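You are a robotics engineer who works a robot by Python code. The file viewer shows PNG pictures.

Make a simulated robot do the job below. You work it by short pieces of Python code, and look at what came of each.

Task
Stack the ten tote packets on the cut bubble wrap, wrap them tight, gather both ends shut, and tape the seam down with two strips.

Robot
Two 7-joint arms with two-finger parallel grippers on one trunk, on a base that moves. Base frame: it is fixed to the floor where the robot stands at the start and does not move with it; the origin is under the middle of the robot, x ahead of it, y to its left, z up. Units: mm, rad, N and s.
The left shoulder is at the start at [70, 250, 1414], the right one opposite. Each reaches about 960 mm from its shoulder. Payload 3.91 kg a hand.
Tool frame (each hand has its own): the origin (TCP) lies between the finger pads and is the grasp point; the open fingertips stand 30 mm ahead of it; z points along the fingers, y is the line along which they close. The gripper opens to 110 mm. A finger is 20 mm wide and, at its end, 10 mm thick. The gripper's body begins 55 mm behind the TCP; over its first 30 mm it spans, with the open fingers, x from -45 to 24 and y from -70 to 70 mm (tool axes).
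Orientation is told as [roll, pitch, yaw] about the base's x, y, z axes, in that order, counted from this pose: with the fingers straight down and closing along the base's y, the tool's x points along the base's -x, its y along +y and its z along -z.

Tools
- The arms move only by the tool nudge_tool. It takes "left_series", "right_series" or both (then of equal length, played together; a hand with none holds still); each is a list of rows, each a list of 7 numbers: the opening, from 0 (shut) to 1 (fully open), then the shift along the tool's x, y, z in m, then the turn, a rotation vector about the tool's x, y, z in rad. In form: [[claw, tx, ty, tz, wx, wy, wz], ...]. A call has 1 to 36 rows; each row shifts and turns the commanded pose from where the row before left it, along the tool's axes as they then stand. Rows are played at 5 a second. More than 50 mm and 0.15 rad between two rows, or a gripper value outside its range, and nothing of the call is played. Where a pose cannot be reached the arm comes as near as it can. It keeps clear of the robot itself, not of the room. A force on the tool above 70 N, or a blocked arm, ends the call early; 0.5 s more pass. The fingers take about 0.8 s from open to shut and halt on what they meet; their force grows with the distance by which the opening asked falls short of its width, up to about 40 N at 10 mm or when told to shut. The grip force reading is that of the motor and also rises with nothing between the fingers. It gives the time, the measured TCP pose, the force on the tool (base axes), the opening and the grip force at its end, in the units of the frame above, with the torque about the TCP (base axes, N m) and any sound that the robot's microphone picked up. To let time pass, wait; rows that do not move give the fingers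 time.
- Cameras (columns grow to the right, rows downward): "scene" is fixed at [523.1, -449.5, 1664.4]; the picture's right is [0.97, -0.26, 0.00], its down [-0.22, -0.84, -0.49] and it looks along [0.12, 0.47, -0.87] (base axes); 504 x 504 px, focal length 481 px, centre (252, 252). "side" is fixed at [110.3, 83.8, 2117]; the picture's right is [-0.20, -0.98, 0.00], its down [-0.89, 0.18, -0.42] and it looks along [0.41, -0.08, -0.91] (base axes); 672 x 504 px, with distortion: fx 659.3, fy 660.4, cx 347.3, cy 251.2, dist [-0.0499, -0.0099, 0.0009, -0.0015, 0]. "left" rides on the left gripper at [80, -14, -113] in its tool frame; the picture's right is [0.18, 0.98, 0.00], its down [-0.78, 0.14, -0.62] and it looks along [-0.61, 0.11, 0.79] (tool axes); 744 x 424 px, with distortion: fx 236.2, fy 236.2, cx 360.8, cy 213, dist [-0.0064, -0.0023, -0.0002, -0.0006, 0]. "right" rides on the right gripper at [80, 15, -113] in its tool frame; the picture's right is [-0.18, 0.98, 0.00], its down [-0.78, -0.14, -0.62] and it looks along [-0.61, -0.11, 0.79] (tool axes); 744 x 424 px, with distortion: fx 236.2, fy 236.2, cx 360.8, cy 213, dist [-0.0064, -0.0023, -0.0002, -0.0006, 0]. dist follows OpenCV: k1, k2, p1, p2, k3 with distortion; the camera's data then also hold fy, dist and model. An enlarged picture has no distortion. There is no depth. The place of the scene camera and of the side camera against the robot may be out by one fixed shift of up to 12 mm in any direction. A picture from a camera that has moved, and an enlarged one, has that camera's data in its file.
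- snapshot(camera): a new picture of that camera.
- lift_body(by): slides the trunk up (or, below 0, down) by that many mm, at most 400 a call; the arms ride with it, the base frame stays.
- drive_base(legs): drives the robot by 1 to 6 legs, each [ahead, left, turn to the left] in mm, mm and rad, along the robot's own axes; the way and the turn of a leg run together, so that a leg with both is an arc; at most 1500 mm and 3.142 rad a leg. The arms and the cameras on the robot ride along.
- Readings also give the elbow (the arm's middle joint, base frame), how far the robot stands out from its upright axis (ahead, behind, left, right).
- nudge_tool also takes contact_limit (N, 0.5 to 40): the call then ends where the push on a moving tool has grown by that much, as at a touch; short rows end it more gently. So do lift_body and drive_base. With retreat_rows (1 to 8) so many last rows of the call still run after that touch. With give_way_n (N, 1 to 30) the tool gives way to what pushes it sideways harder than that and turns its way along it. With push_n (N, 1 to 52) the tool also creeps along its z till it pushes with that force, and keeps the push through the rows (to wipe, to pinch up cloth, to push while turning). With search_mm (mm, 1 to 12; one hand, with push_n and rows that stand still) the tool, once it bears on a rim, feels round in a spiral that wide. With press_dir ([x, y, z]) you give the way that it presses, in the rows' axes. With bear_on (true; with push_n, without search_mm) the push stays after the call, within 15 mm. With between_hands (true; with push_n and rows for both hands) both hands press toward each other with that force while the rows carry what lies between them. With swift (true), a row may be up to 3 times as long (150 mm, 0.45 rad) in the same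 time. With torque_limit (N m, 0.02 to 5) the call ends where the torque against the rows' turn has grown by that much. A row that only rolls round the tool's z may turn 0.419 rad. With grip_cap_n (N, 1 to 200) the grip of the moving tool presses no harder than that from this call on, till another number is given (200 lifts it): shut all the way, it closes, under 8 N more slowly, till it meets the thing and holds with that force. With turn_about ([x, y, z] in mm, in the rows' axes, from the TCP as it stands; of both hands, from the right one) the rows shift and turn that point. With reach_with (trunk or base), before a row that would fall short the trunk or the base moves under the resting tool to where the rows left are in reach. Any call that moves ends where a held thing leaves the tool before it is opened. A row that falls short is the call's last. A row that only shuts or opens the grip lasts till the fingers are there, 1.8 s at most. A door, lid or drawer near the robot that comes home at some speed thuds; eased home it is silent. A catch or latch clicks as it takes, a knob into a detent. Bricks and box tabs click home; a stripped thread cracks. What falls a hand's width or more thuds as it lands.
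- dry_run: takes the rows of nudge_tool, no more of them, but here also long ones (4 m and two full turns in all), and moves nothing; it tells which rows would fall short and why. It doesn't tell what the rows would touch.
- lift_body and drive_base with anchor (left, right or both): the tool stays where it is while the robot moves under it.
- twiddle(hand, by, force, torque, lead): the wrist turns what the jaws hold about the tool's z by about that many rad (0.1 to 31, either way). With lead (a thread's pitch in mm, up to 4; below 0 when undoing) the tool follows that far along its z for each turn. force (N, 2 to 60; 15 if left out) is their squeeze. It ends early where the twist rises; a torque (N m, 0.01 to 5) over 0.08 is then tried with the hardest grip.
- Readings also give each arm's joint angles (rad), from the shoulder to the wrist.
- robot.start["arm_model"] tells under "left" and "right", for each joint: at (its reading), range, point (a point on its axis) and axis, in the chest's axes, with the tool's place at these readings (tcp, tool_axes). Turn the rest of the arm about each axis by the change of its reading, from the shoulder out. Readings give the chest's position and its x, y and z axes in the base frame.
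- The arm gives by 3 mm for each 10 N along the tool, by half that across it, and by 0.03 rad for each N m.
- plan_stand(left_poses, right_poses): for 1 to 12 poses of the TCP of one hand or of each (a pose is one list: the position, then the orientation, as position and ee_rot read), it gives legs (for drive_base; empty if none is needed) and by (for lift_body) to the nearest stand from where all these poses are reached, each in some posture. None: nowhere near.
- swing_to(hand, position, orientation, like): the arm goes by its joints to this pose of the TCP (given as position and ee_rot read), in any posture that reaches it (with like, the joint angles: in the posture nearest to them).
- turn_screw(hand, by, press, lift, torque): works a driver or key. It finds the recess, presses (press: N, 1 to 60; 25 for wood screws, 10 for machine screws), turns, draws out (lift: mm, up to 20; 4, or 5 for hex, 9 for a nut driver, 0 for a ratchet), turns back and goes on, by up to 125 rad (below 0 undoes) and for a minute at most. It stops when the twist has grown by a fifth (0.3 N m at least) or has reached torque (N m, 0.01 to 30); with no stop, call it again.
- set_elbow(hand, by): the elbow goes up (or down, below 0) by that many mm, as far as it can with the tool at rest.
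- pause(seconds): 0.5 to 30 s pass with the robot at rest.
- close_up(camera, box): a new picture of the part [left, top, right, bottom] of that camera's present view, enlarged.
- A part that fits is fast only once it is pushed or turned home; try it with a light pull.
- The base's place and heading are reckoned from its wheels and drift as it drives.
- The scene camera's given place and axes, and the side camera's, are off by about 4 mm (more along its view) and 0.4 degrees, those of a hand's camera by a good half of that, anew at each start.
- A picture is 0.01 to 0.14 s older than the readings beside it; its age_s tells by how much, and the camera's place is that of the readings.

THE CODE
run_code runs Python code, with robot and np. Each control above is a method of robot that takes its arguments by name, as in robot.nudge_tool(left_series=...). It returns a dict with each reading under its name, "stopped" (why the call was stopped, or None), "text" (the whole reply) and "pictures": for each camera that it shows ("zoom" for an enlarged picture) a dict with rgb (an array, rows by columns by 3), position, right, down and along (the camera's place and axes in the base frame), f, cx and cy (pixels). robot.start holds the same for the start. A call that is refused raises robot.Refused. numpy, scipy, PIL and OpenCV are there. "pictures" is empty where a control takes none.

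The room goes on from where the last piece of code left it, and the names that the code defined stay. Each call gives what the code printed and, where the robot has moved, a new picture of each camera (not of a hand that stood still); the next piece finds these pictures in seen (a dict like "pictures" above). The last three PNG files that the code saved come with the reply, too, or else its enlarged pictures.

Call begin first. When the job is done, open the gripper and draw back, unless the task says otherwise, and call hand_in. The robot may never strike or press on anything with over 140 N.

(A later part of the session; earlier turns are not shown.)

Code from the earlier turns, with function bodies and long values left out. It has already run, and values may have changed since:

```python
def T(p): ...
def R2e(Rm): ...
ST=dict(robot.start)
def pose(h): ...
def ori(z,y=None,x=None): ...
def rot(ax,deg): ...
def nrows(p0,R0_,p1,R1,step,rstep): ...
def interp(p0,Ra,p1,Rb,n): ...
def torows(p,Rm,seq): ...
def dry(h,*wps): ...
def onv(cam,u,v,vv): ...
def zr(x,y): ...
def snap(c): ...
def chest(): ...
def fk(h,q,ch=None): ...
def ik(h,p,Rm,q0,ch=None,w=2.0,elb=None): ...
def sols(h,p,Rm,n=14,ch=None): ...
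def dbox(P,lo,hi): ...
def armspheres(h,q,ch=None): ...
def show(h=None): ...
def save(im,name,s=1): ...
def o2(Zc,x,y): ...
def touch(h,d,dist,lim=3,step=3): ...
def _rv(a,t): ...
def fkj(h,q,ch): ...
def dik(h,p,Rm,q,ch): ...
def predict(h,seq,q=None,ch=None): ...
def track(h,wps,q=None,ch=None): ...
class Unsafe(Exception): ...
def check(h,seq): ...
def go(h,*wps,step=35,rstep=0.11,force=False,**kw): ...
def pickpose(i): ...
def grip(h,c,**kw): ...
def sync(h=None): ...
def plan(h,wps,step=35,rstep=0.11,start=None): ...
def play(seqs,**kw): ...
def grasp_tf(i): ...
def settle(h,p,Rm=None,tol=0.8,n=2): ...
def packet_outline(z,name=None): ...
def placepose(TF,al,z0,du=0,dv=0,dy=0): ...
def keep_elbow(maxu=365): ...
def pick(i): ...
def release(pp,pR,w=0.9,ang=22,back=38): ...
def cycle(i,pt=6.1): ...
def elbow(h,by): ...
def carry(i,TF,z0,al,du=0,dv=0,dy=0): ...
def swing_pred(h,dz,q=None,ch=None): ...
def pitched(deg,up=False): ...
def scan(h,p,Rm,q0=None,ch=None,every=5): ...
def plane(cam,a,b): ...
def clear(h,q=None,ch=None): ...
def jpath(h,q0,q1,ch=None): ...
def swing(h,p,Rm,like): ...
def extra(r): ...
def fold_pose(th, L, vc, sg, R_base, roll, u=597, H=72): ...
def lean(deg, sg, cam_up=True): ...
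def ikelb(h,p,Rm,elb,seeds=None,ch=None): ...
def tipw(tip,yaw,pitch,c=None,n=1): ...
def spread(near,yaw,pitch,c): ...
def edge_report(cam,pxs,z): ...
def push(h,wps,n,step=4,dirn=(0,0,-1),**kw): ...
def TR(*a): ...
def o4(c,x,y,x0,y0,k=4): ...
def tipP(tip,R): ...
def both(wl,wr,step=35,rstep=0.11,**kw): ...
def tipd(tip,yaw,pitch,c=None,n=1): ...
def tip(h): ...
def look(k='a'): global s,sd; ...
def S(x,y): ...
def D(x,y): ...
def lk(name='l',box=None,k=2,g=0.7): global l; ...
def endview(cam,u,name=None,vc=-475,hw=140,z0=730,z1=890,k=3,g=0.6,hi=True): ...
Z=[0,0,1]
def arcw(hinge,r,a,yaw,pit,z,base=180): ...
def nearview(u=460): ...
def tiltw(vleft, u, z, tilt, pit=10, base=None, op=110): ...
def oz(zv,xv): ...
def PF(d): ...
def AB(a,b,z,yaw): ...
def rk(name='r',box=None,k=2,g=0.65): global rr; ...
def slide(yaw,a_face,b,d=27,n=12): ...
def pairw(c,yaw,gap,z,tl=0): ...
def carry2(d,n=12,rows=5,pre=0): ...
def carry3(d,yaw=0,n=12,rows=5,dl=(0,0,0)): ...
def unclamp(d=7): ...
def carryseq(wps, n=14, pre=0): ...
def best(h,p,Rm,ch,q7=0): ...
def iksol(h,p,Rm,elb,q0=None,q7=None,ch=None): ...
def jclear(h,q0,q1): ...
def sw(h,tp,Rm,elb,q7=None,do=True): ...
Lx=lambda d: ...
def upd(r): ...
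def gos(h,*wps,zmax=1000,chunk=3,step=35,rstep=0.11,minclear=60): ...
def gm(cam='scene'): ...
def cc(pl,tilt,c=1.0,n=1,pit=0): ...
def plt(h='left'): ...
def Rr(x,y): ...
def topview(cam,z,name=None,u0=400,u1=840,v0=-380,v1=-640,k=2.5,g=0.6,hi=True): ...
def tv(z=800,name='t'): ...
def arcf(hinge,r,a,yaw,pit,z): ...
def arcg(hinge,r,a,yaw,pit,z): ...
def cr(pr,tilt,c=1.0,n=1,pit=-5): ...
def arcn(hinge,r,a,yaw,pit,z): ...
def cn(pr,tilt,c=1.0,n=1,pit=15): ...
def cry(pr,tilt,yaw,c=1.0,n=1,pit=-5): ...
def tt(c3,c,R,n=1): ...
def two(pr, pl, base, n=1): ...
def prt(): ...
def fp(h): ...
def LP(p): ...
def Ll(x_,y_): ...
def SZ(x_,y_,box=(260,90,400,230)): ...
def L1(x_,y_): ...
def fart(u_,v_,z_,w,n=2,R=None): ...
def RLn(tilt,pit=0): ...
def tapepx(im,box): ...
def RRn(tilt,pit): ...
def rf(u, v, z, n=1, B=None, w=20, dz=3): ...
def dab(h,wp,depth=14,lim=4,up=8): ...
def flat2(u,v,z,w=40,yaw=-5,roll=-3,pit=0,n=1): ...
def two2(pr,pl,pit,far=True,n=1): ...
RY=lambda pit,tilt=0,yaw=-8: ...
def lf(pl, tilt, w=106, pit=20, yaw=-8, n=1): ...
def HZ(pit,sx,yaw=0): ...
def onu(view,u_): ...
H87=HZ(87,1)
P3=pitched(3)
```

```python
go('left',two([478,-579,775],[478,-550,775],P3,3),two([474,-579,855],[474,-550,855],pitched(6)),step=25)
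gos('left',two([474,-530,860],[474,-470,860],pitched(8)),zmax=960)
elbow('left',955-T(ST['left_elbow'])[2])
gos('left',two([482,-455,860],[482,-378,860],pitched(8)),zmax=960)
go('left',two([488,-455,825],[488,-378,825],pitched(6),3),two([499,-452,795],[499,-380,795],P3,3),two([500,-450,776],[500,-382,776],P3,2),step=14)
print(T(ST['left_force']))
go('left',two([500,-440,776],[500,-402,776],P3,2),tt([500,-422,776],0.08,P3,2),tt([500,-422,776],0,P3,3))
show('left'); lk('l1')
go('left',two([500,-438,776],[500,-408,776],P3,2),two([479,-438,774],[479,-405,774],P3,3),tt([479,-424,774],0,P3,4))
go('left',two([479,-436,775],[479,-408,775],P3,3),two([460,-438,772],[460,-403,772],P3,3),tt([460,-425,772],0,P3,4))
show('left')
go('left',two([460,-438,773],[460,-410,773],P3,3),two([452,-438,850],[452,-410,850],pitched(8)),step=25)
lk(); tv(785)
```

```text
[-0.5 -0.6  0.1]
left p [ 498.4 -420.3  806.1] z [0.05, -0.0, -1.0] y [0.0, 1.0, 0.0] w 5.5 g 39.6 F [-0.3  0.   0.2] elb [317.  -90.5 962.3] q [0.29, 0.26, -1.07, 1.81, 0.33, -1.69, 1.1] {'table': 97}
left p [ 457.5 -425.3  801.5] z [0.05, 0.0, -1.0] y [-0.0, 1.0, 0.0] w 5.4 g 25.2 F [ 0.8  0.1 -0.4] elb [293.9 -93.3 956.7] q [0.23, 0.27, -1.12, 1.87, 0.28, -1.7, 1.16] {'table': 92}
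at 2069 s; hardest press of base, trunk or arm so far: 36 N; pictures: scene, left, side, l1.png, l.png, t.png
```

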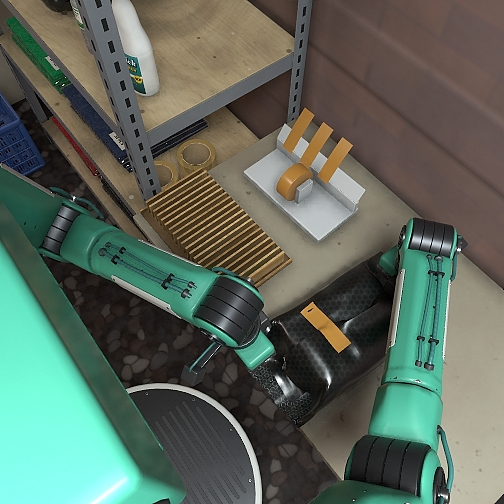

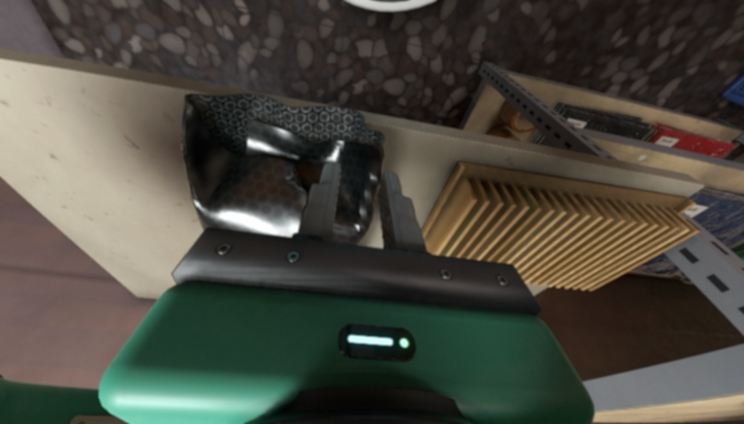

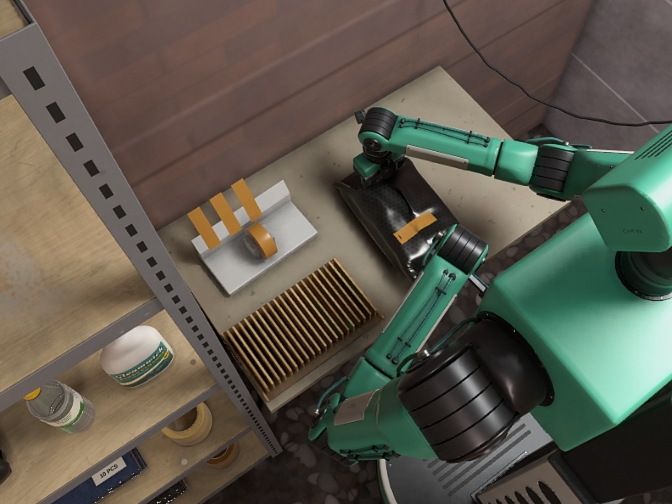

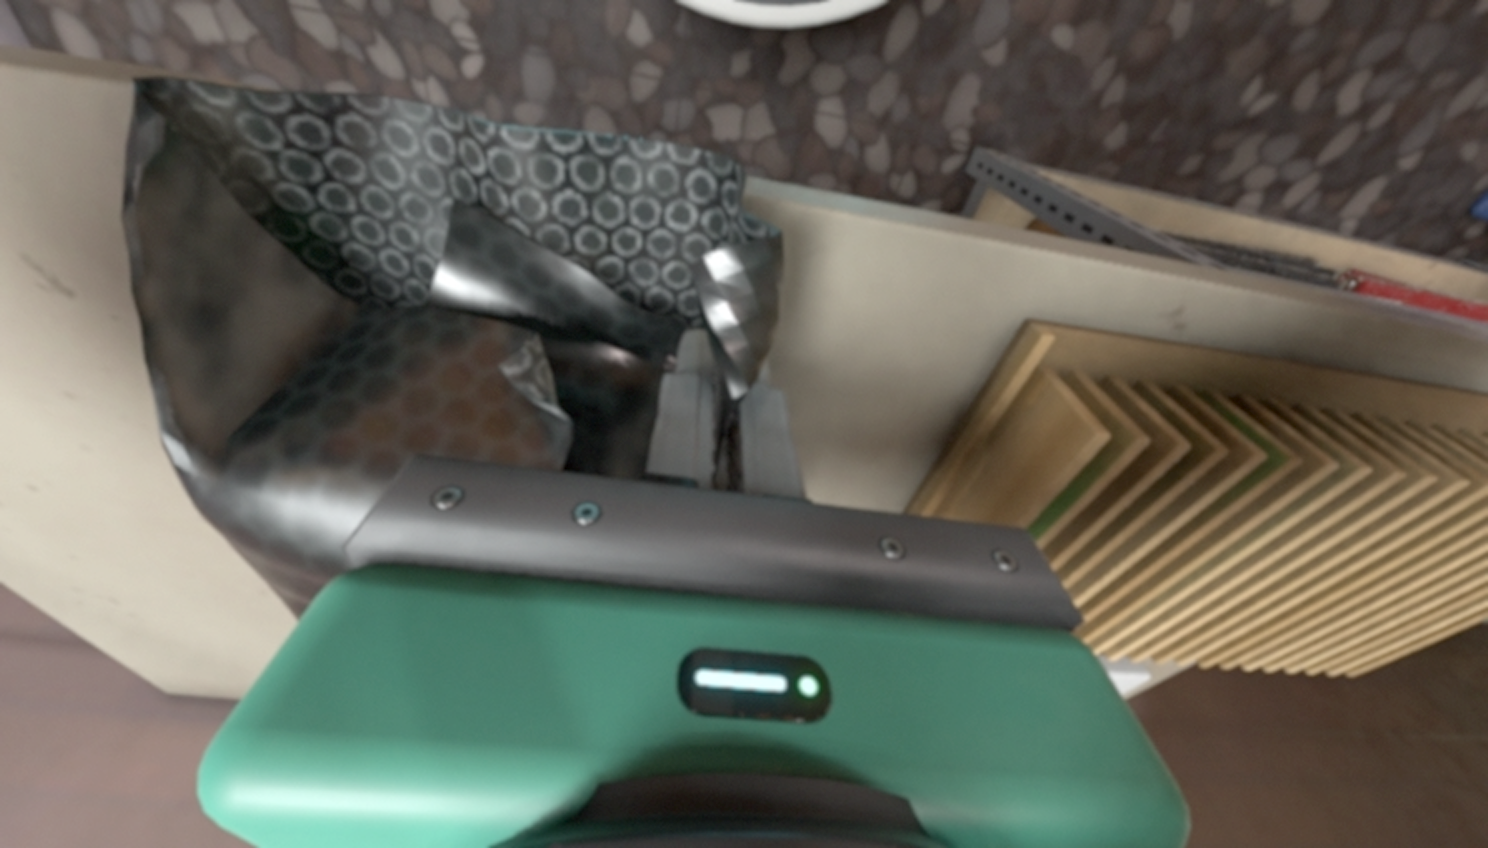

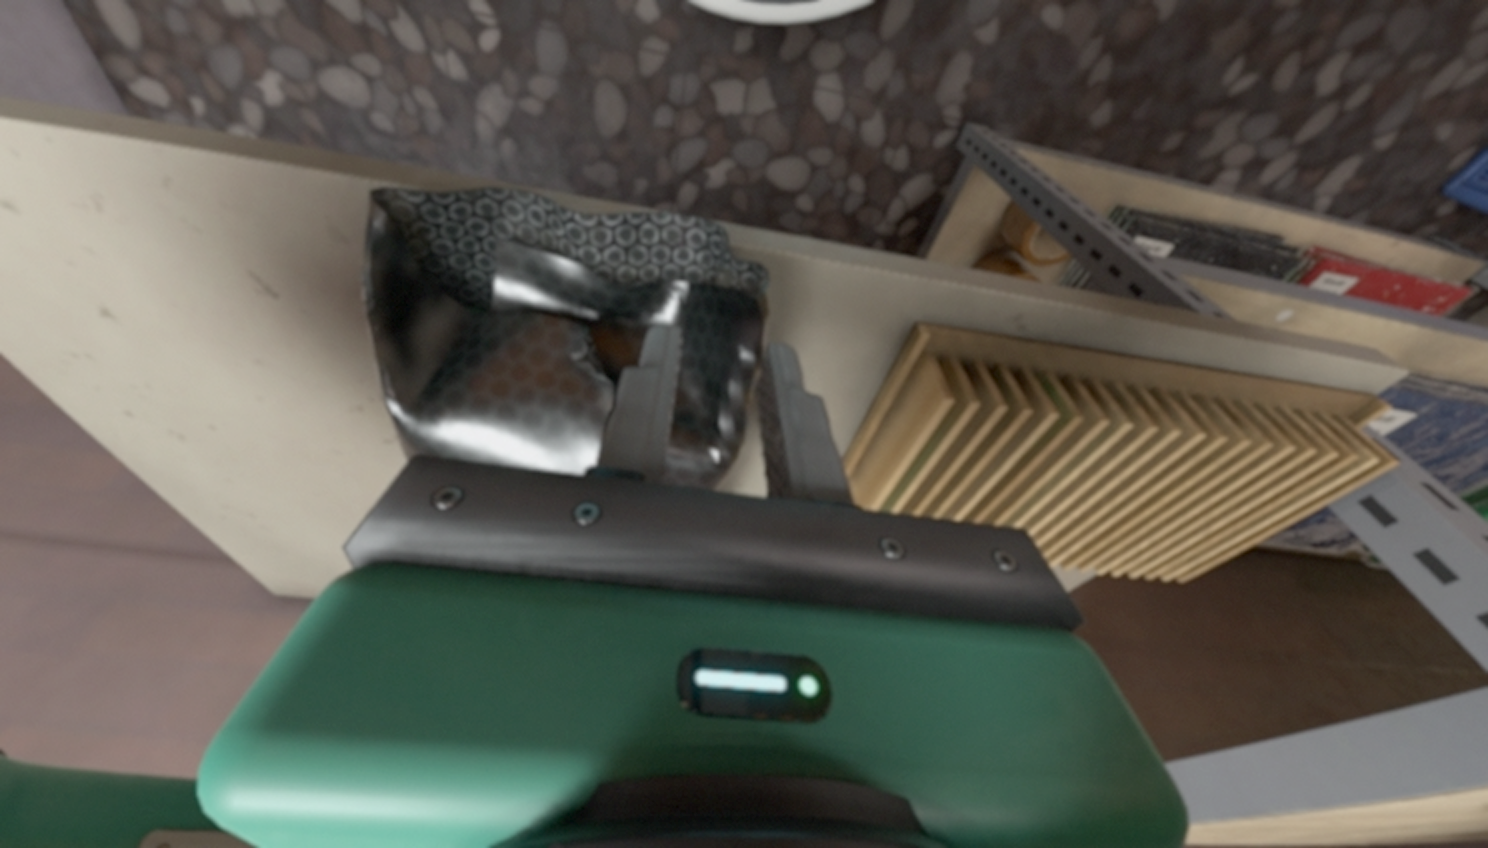

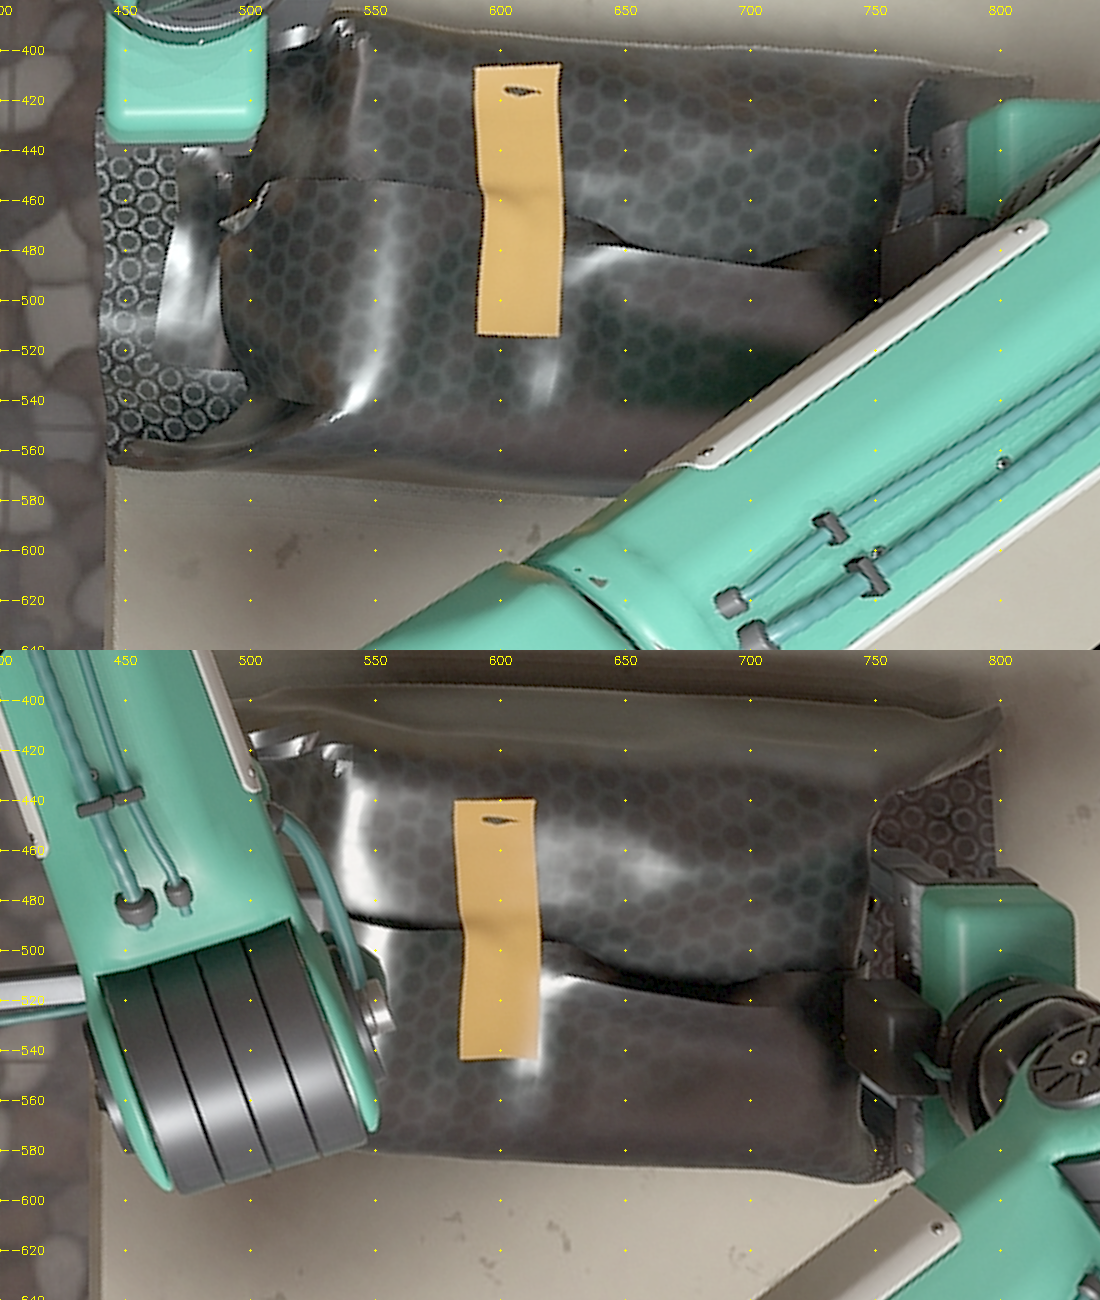

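```python
gos('left',lf([457,-385,835],28,110,15,0,3),lf([457,-388,771],28,110,15,0),zmax=960)
go('left',lf([458,-420,771],28,110,15,0,3),lf([464,-448,771],30,110,15,0,3),lf([470,-468,771],30,110,15,0,3),step=12)
lk('l1')
go('left',lf([471,-469,770],15,110,15,-4,2),lf([471,-469,768],0,110,15,-5,3),step=15)
show('left'); print(fp('left'))
lk(); tv(785)
```

```text
left p [ 458.4 -524.5  797.8] z [0.26, -0.02, -0.97] y [0.08, 1.0, -0.0] w 109.9 g 0.4 F [-0.5 -0.2  0.3] elb [ 292.6 -168.3  947.8] q [0.23, 0.07, -1.24, 1.72, -0.0, -1.61, 1.16] {'table': 86}
(array([ 461.6, -580. ,  769. ]), array([ 470.7, -470.5,  768.7]))
at 2076 s; hardest press of base, trunk or arm so far: 36 N; pictures: scene, left, side, l1.png, l.png, t.png
```

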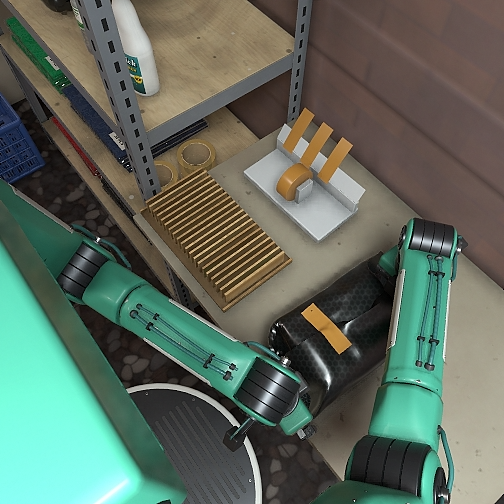

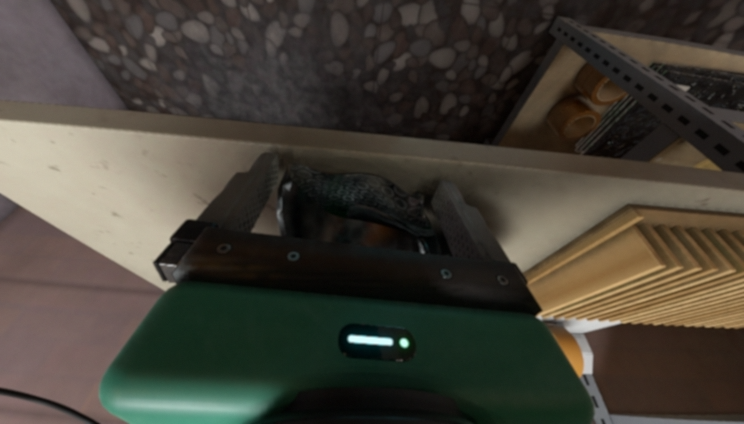

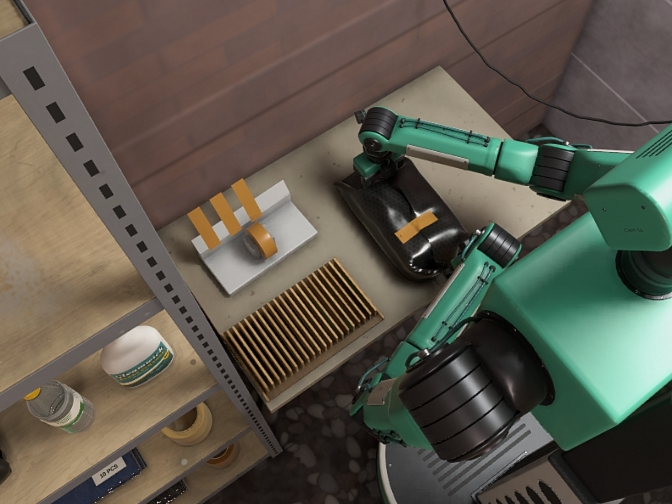

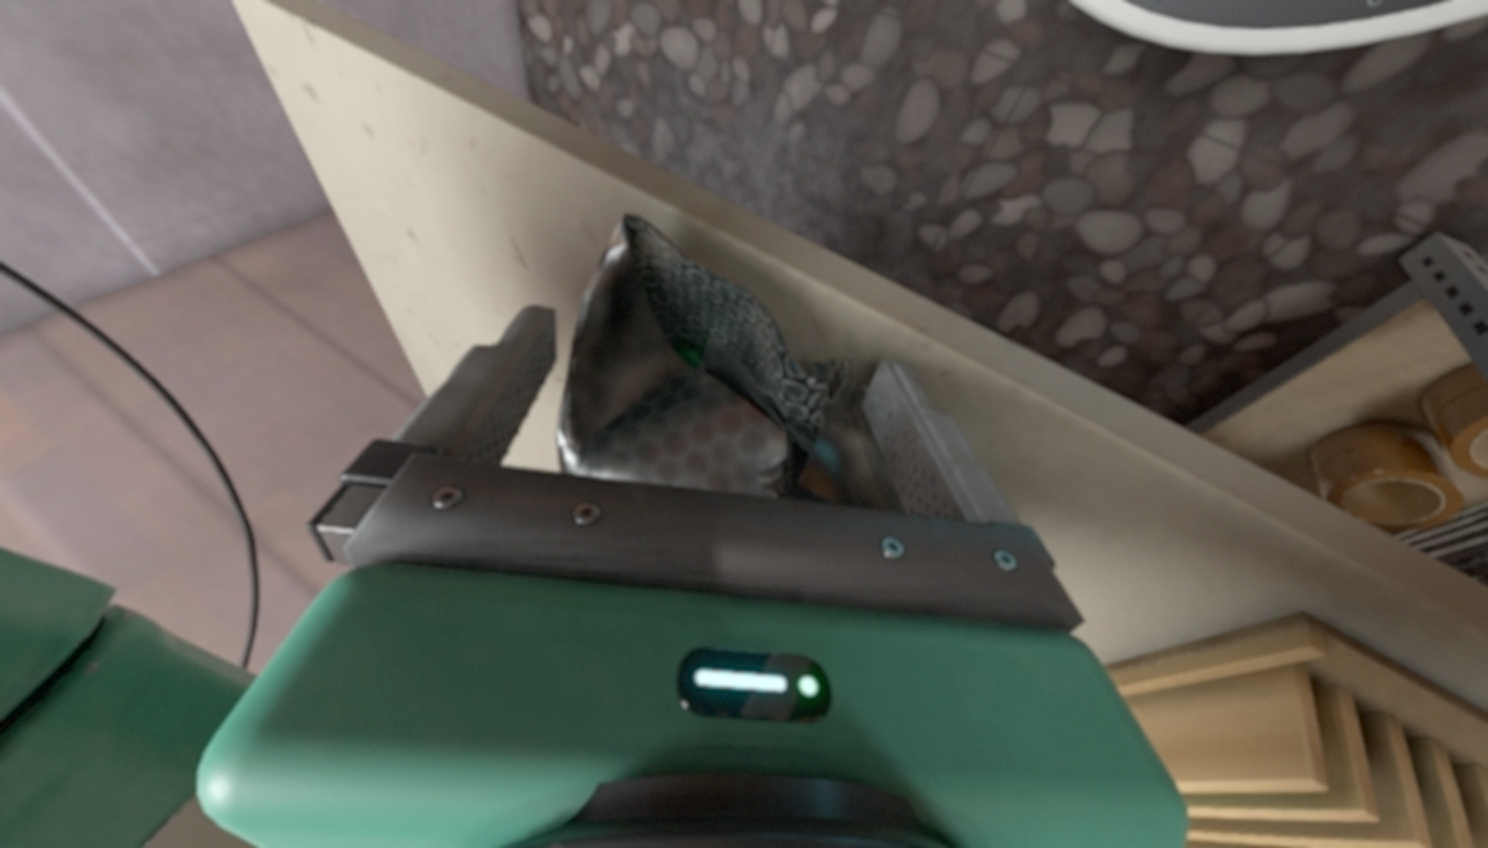

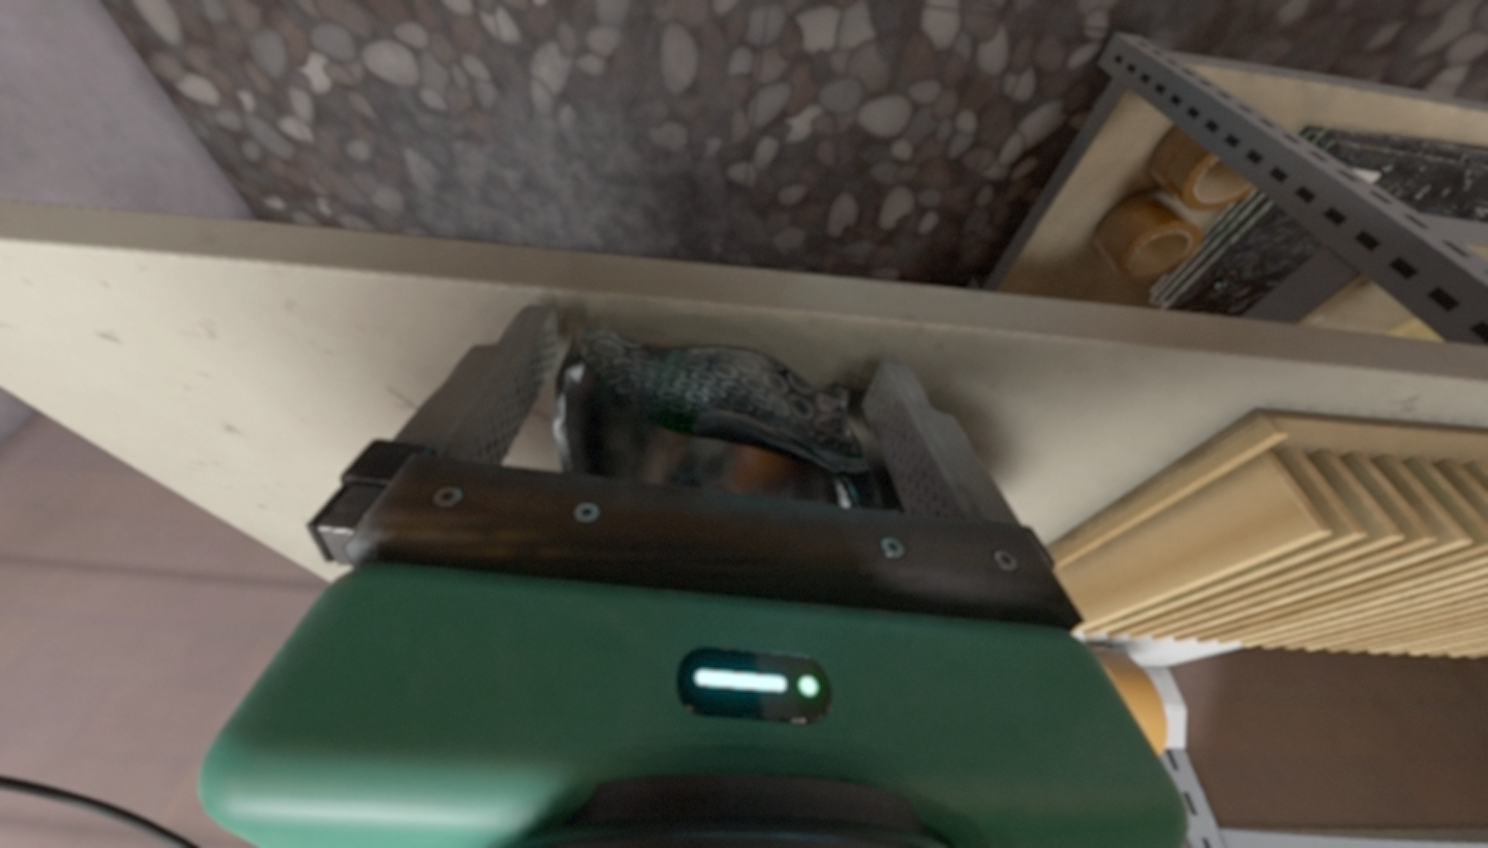

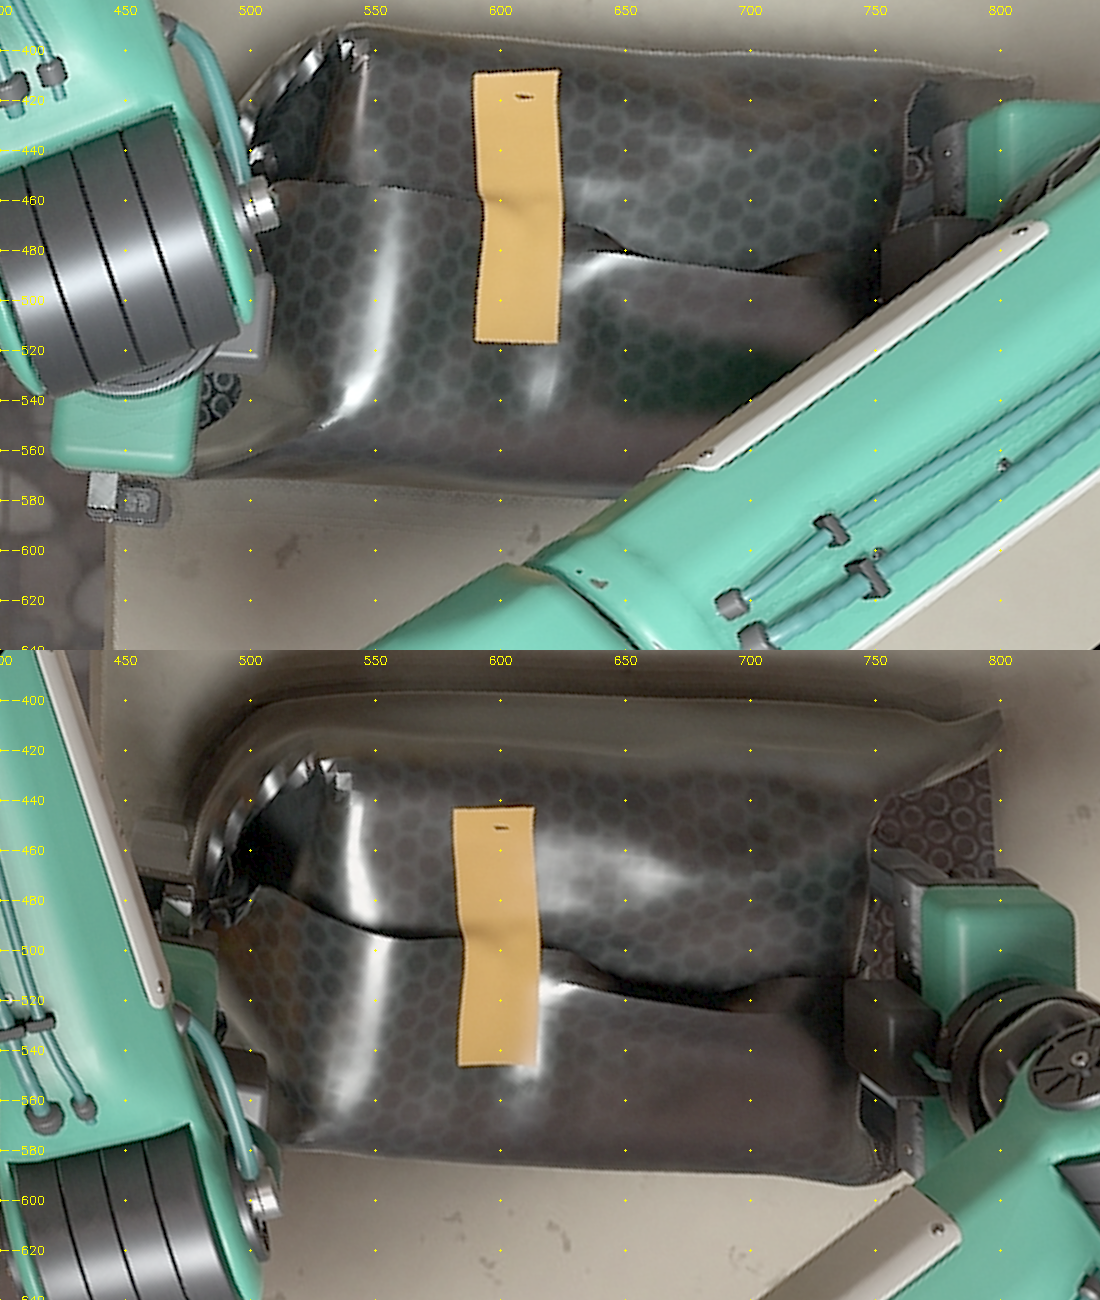

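```python
go('right',two([752,-535,772],[752,-475,770],PF(-1)),two([741,-535,772],[741,-475,770],PF(-1)),two([741,-535,767],[741,-475,763.8],PF(-1)),step=6)
go('left',two2([465,-555,768],[473,-472,768],15,False,3),two2([473,-530,768],[478,-476,768],14,False,3),two2([482,-508,768],[484,-480,768],13,False,3),step=12)
lk('l1'); print(T(ST['left_force']))
R13=rot(Z,-4)@pitched(12)
go('left',tt([486,-492,768],0.12,R13,2),tt([487,-492,768],0,R13,4))
show(); lk(); tv(785)
```

```text
[-1.1  0.   1.1]
left p [ 480.3 -491.3  797.9] z [0.2, -0.02, -0.98] y [0.07, 1.0, -0.0] w 7.8 g 12.5 F [-0.2 -0.2  1.1] elb [ 301.2 -144.1  949.5] q [0.25, 0.13, -1.17, 1.74, 0.1, -1.62, 1.12] {'table': 85}
right p [ 740.2 -505.2  795.1] z [-0.02, -0.05, -1.0] y [0.0, -1.0, 0.05] w 59.9 g 0.0 F [ 0.1 -0.2  1.2] elb [ 442.7 -707.3 1022.2] q [0.63, 0.11, -0.82, 1.12, 0.48, -1.57, -2.49] {'table': 84, 'wall': 93}
at 2087 s; hardest press of base, trunk or arm so far: 36 N; pictures: scene, right, left, side, l1.png, l.png, t.png
```

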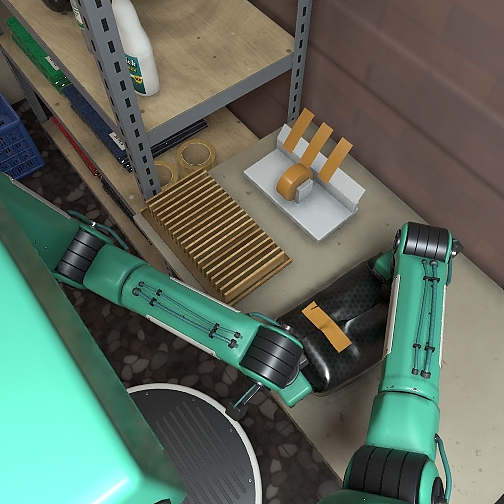

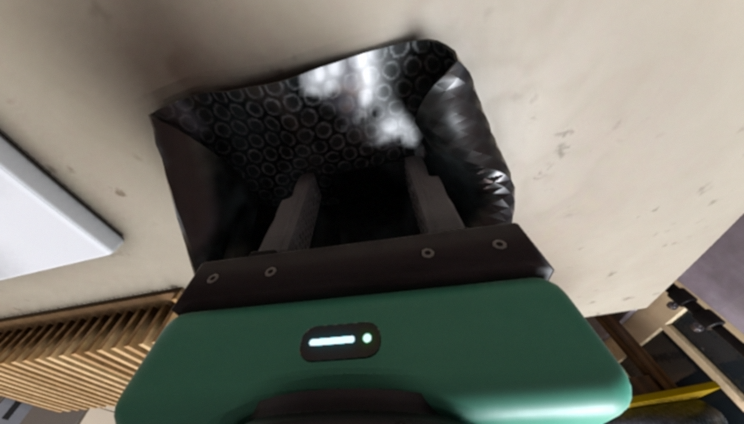

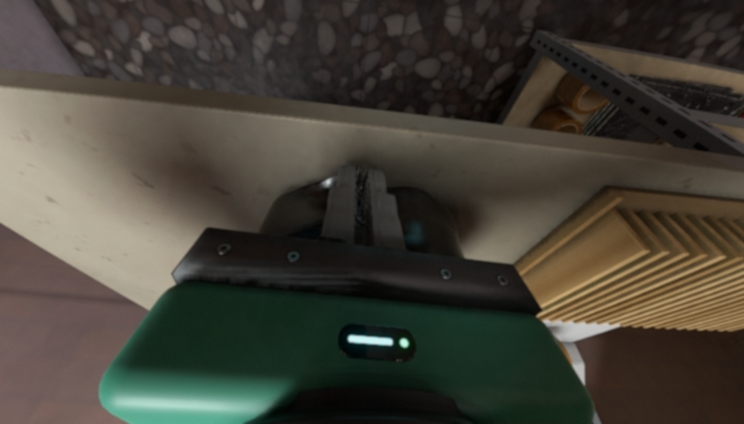

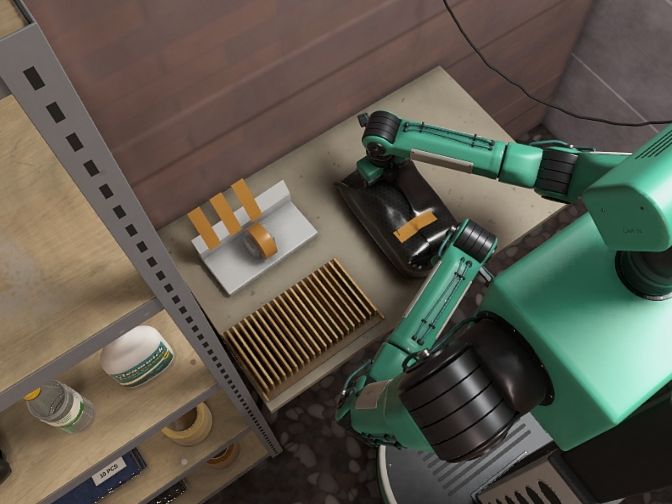

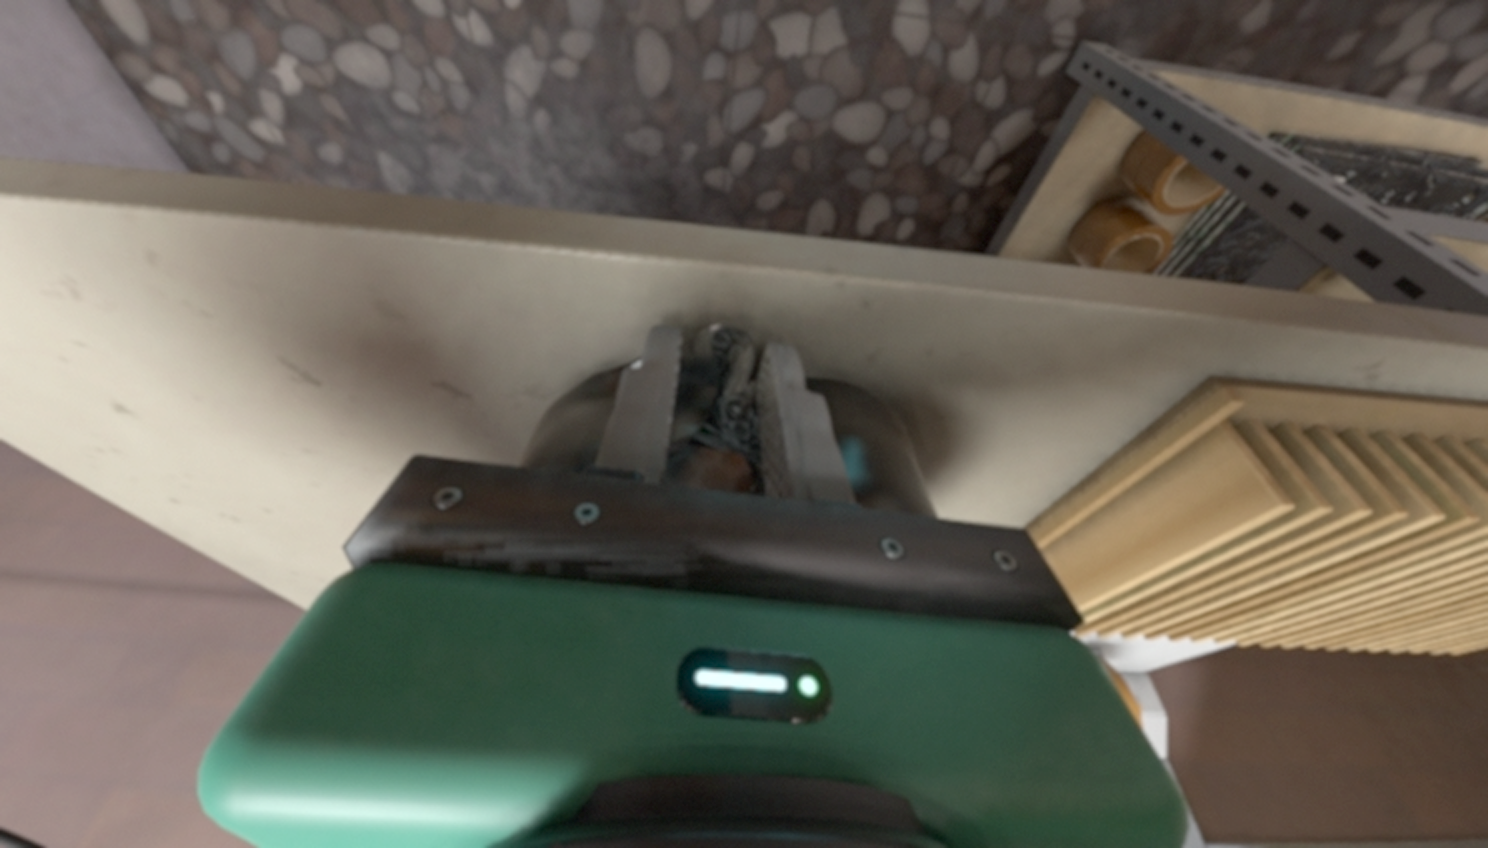

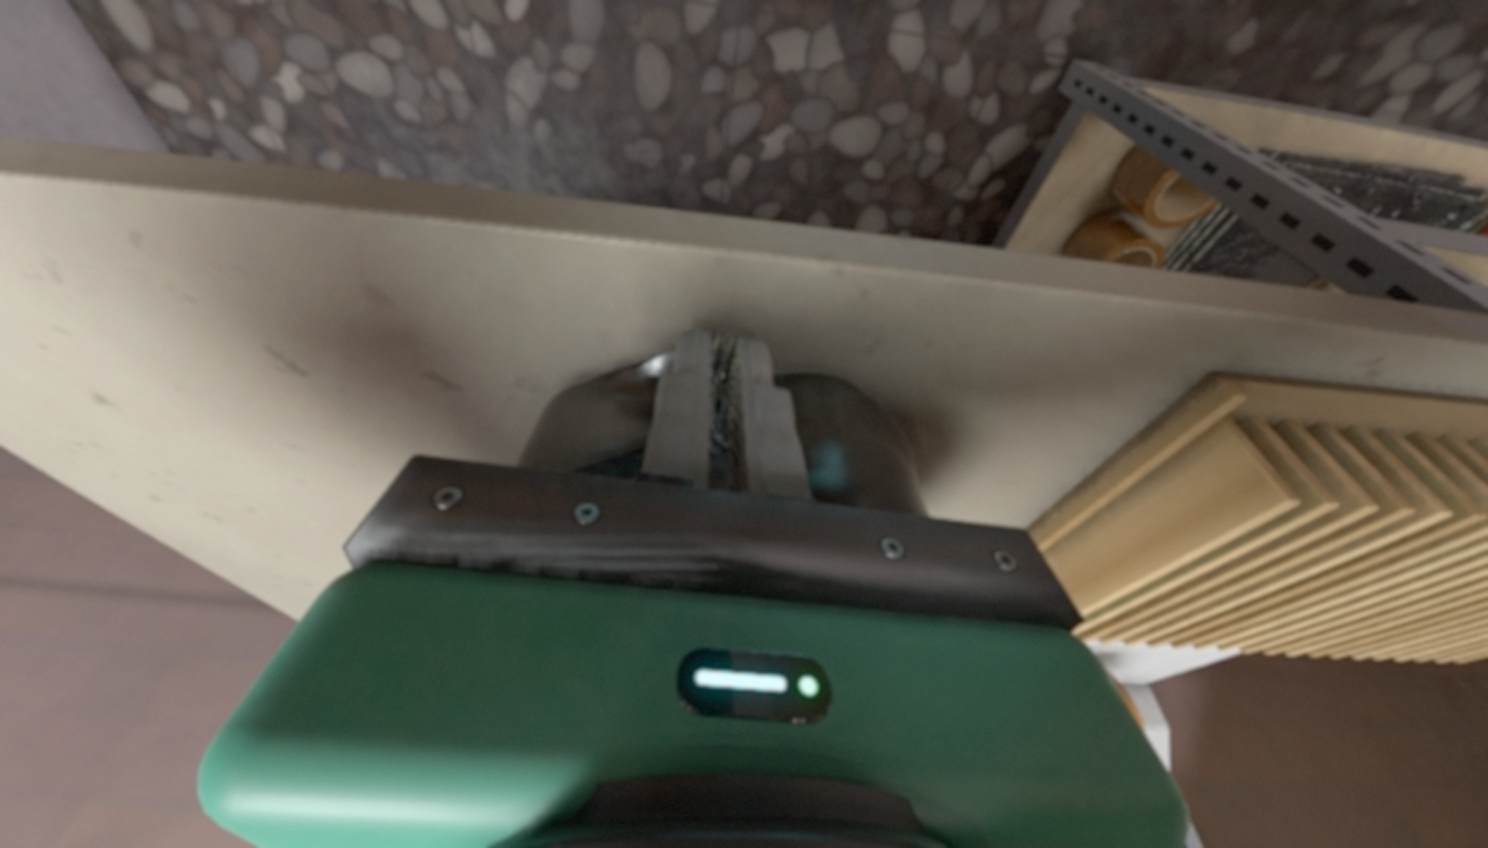

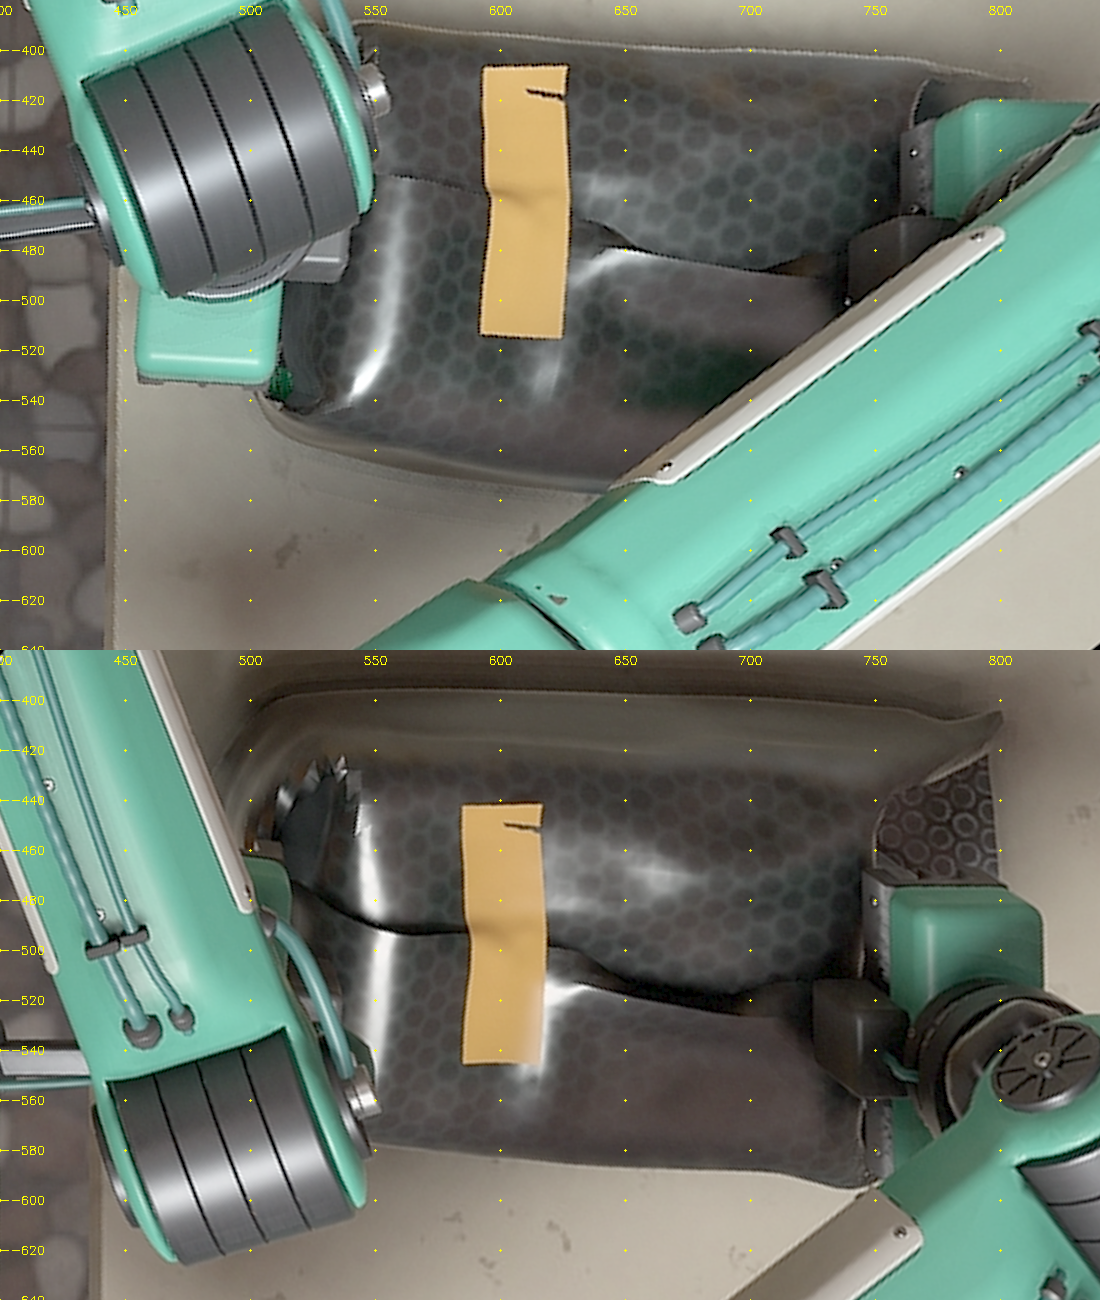

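```python
F1=PF(-2)
go('right',two([745,-535,778],[745,-475,778],F1),two([752,-535,850],[752,-475,850],F1),step=25)
gos('right',two([752,-462,850],[752,-392,850],F1),zmax=1030)
go('right',two([748,-462,810],[748,-392,810],F1,3),two([745,-460,777],[745,-394,777],F1,3),step=14)
go('right',two([745,-448,777],[745,-412,777],F1,2),tt([745,-431,777],0.08,F1,2),tt([745,-431,777],0,F1,3)); show('right'); rk('r1')
go('right',two([745,-446,777],[745,-417,777],F1,2),two([767,-447,775],[767,-412,775],F1,3),tt([767,-433,775],0,F1,4))
go('right',two([767,-447,776],[767,-419,776],F1,3),two([785,-449,774],[785,-412,774],F1,3),tt([785,-436,774],0,F1,4)); show('right')
go('right',two([785,-450,775],[785,-421,775],F1,3),two([780,-450,850],[780,-421,850],F1),step=25)
gos('right',two([750,-608,850],[750,-542,850],F1),zmax=1030)
rk(); tv(785)
```

```text
right p [ 746.6 -429.5  806.4] z [-0.04, 0.0, -1.0] y [0.0, -1.0, -0.0] w 6.4 g 16.7 F [-0.  -0.1 -1.1] elb [ 454.2 -653.3 1032.9] q [0.68, -0.03, -0.81, 0.99, 0.48, -1.55, -2.47] {'table': 96, 'wall': 86}
right p [ 786.9 -436.3  804.1] z [-0.03, -0.0, -1.0] y [-0.0, -1.0, 0.0] w 5.1 g 25.8 F [-1.   0.  -0.7] elb [ 483.3 -631.1 1060.4] q [0.78, -0.08, -0.8, 0.78, 0.5, -1.47, -2.54] {'table': 94, 'wall': 46}
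at 2116 s; hardest press of base, trunk or arm so far: 36 N; pictures: scene, right, side, r1.png, r.png, t.png
```

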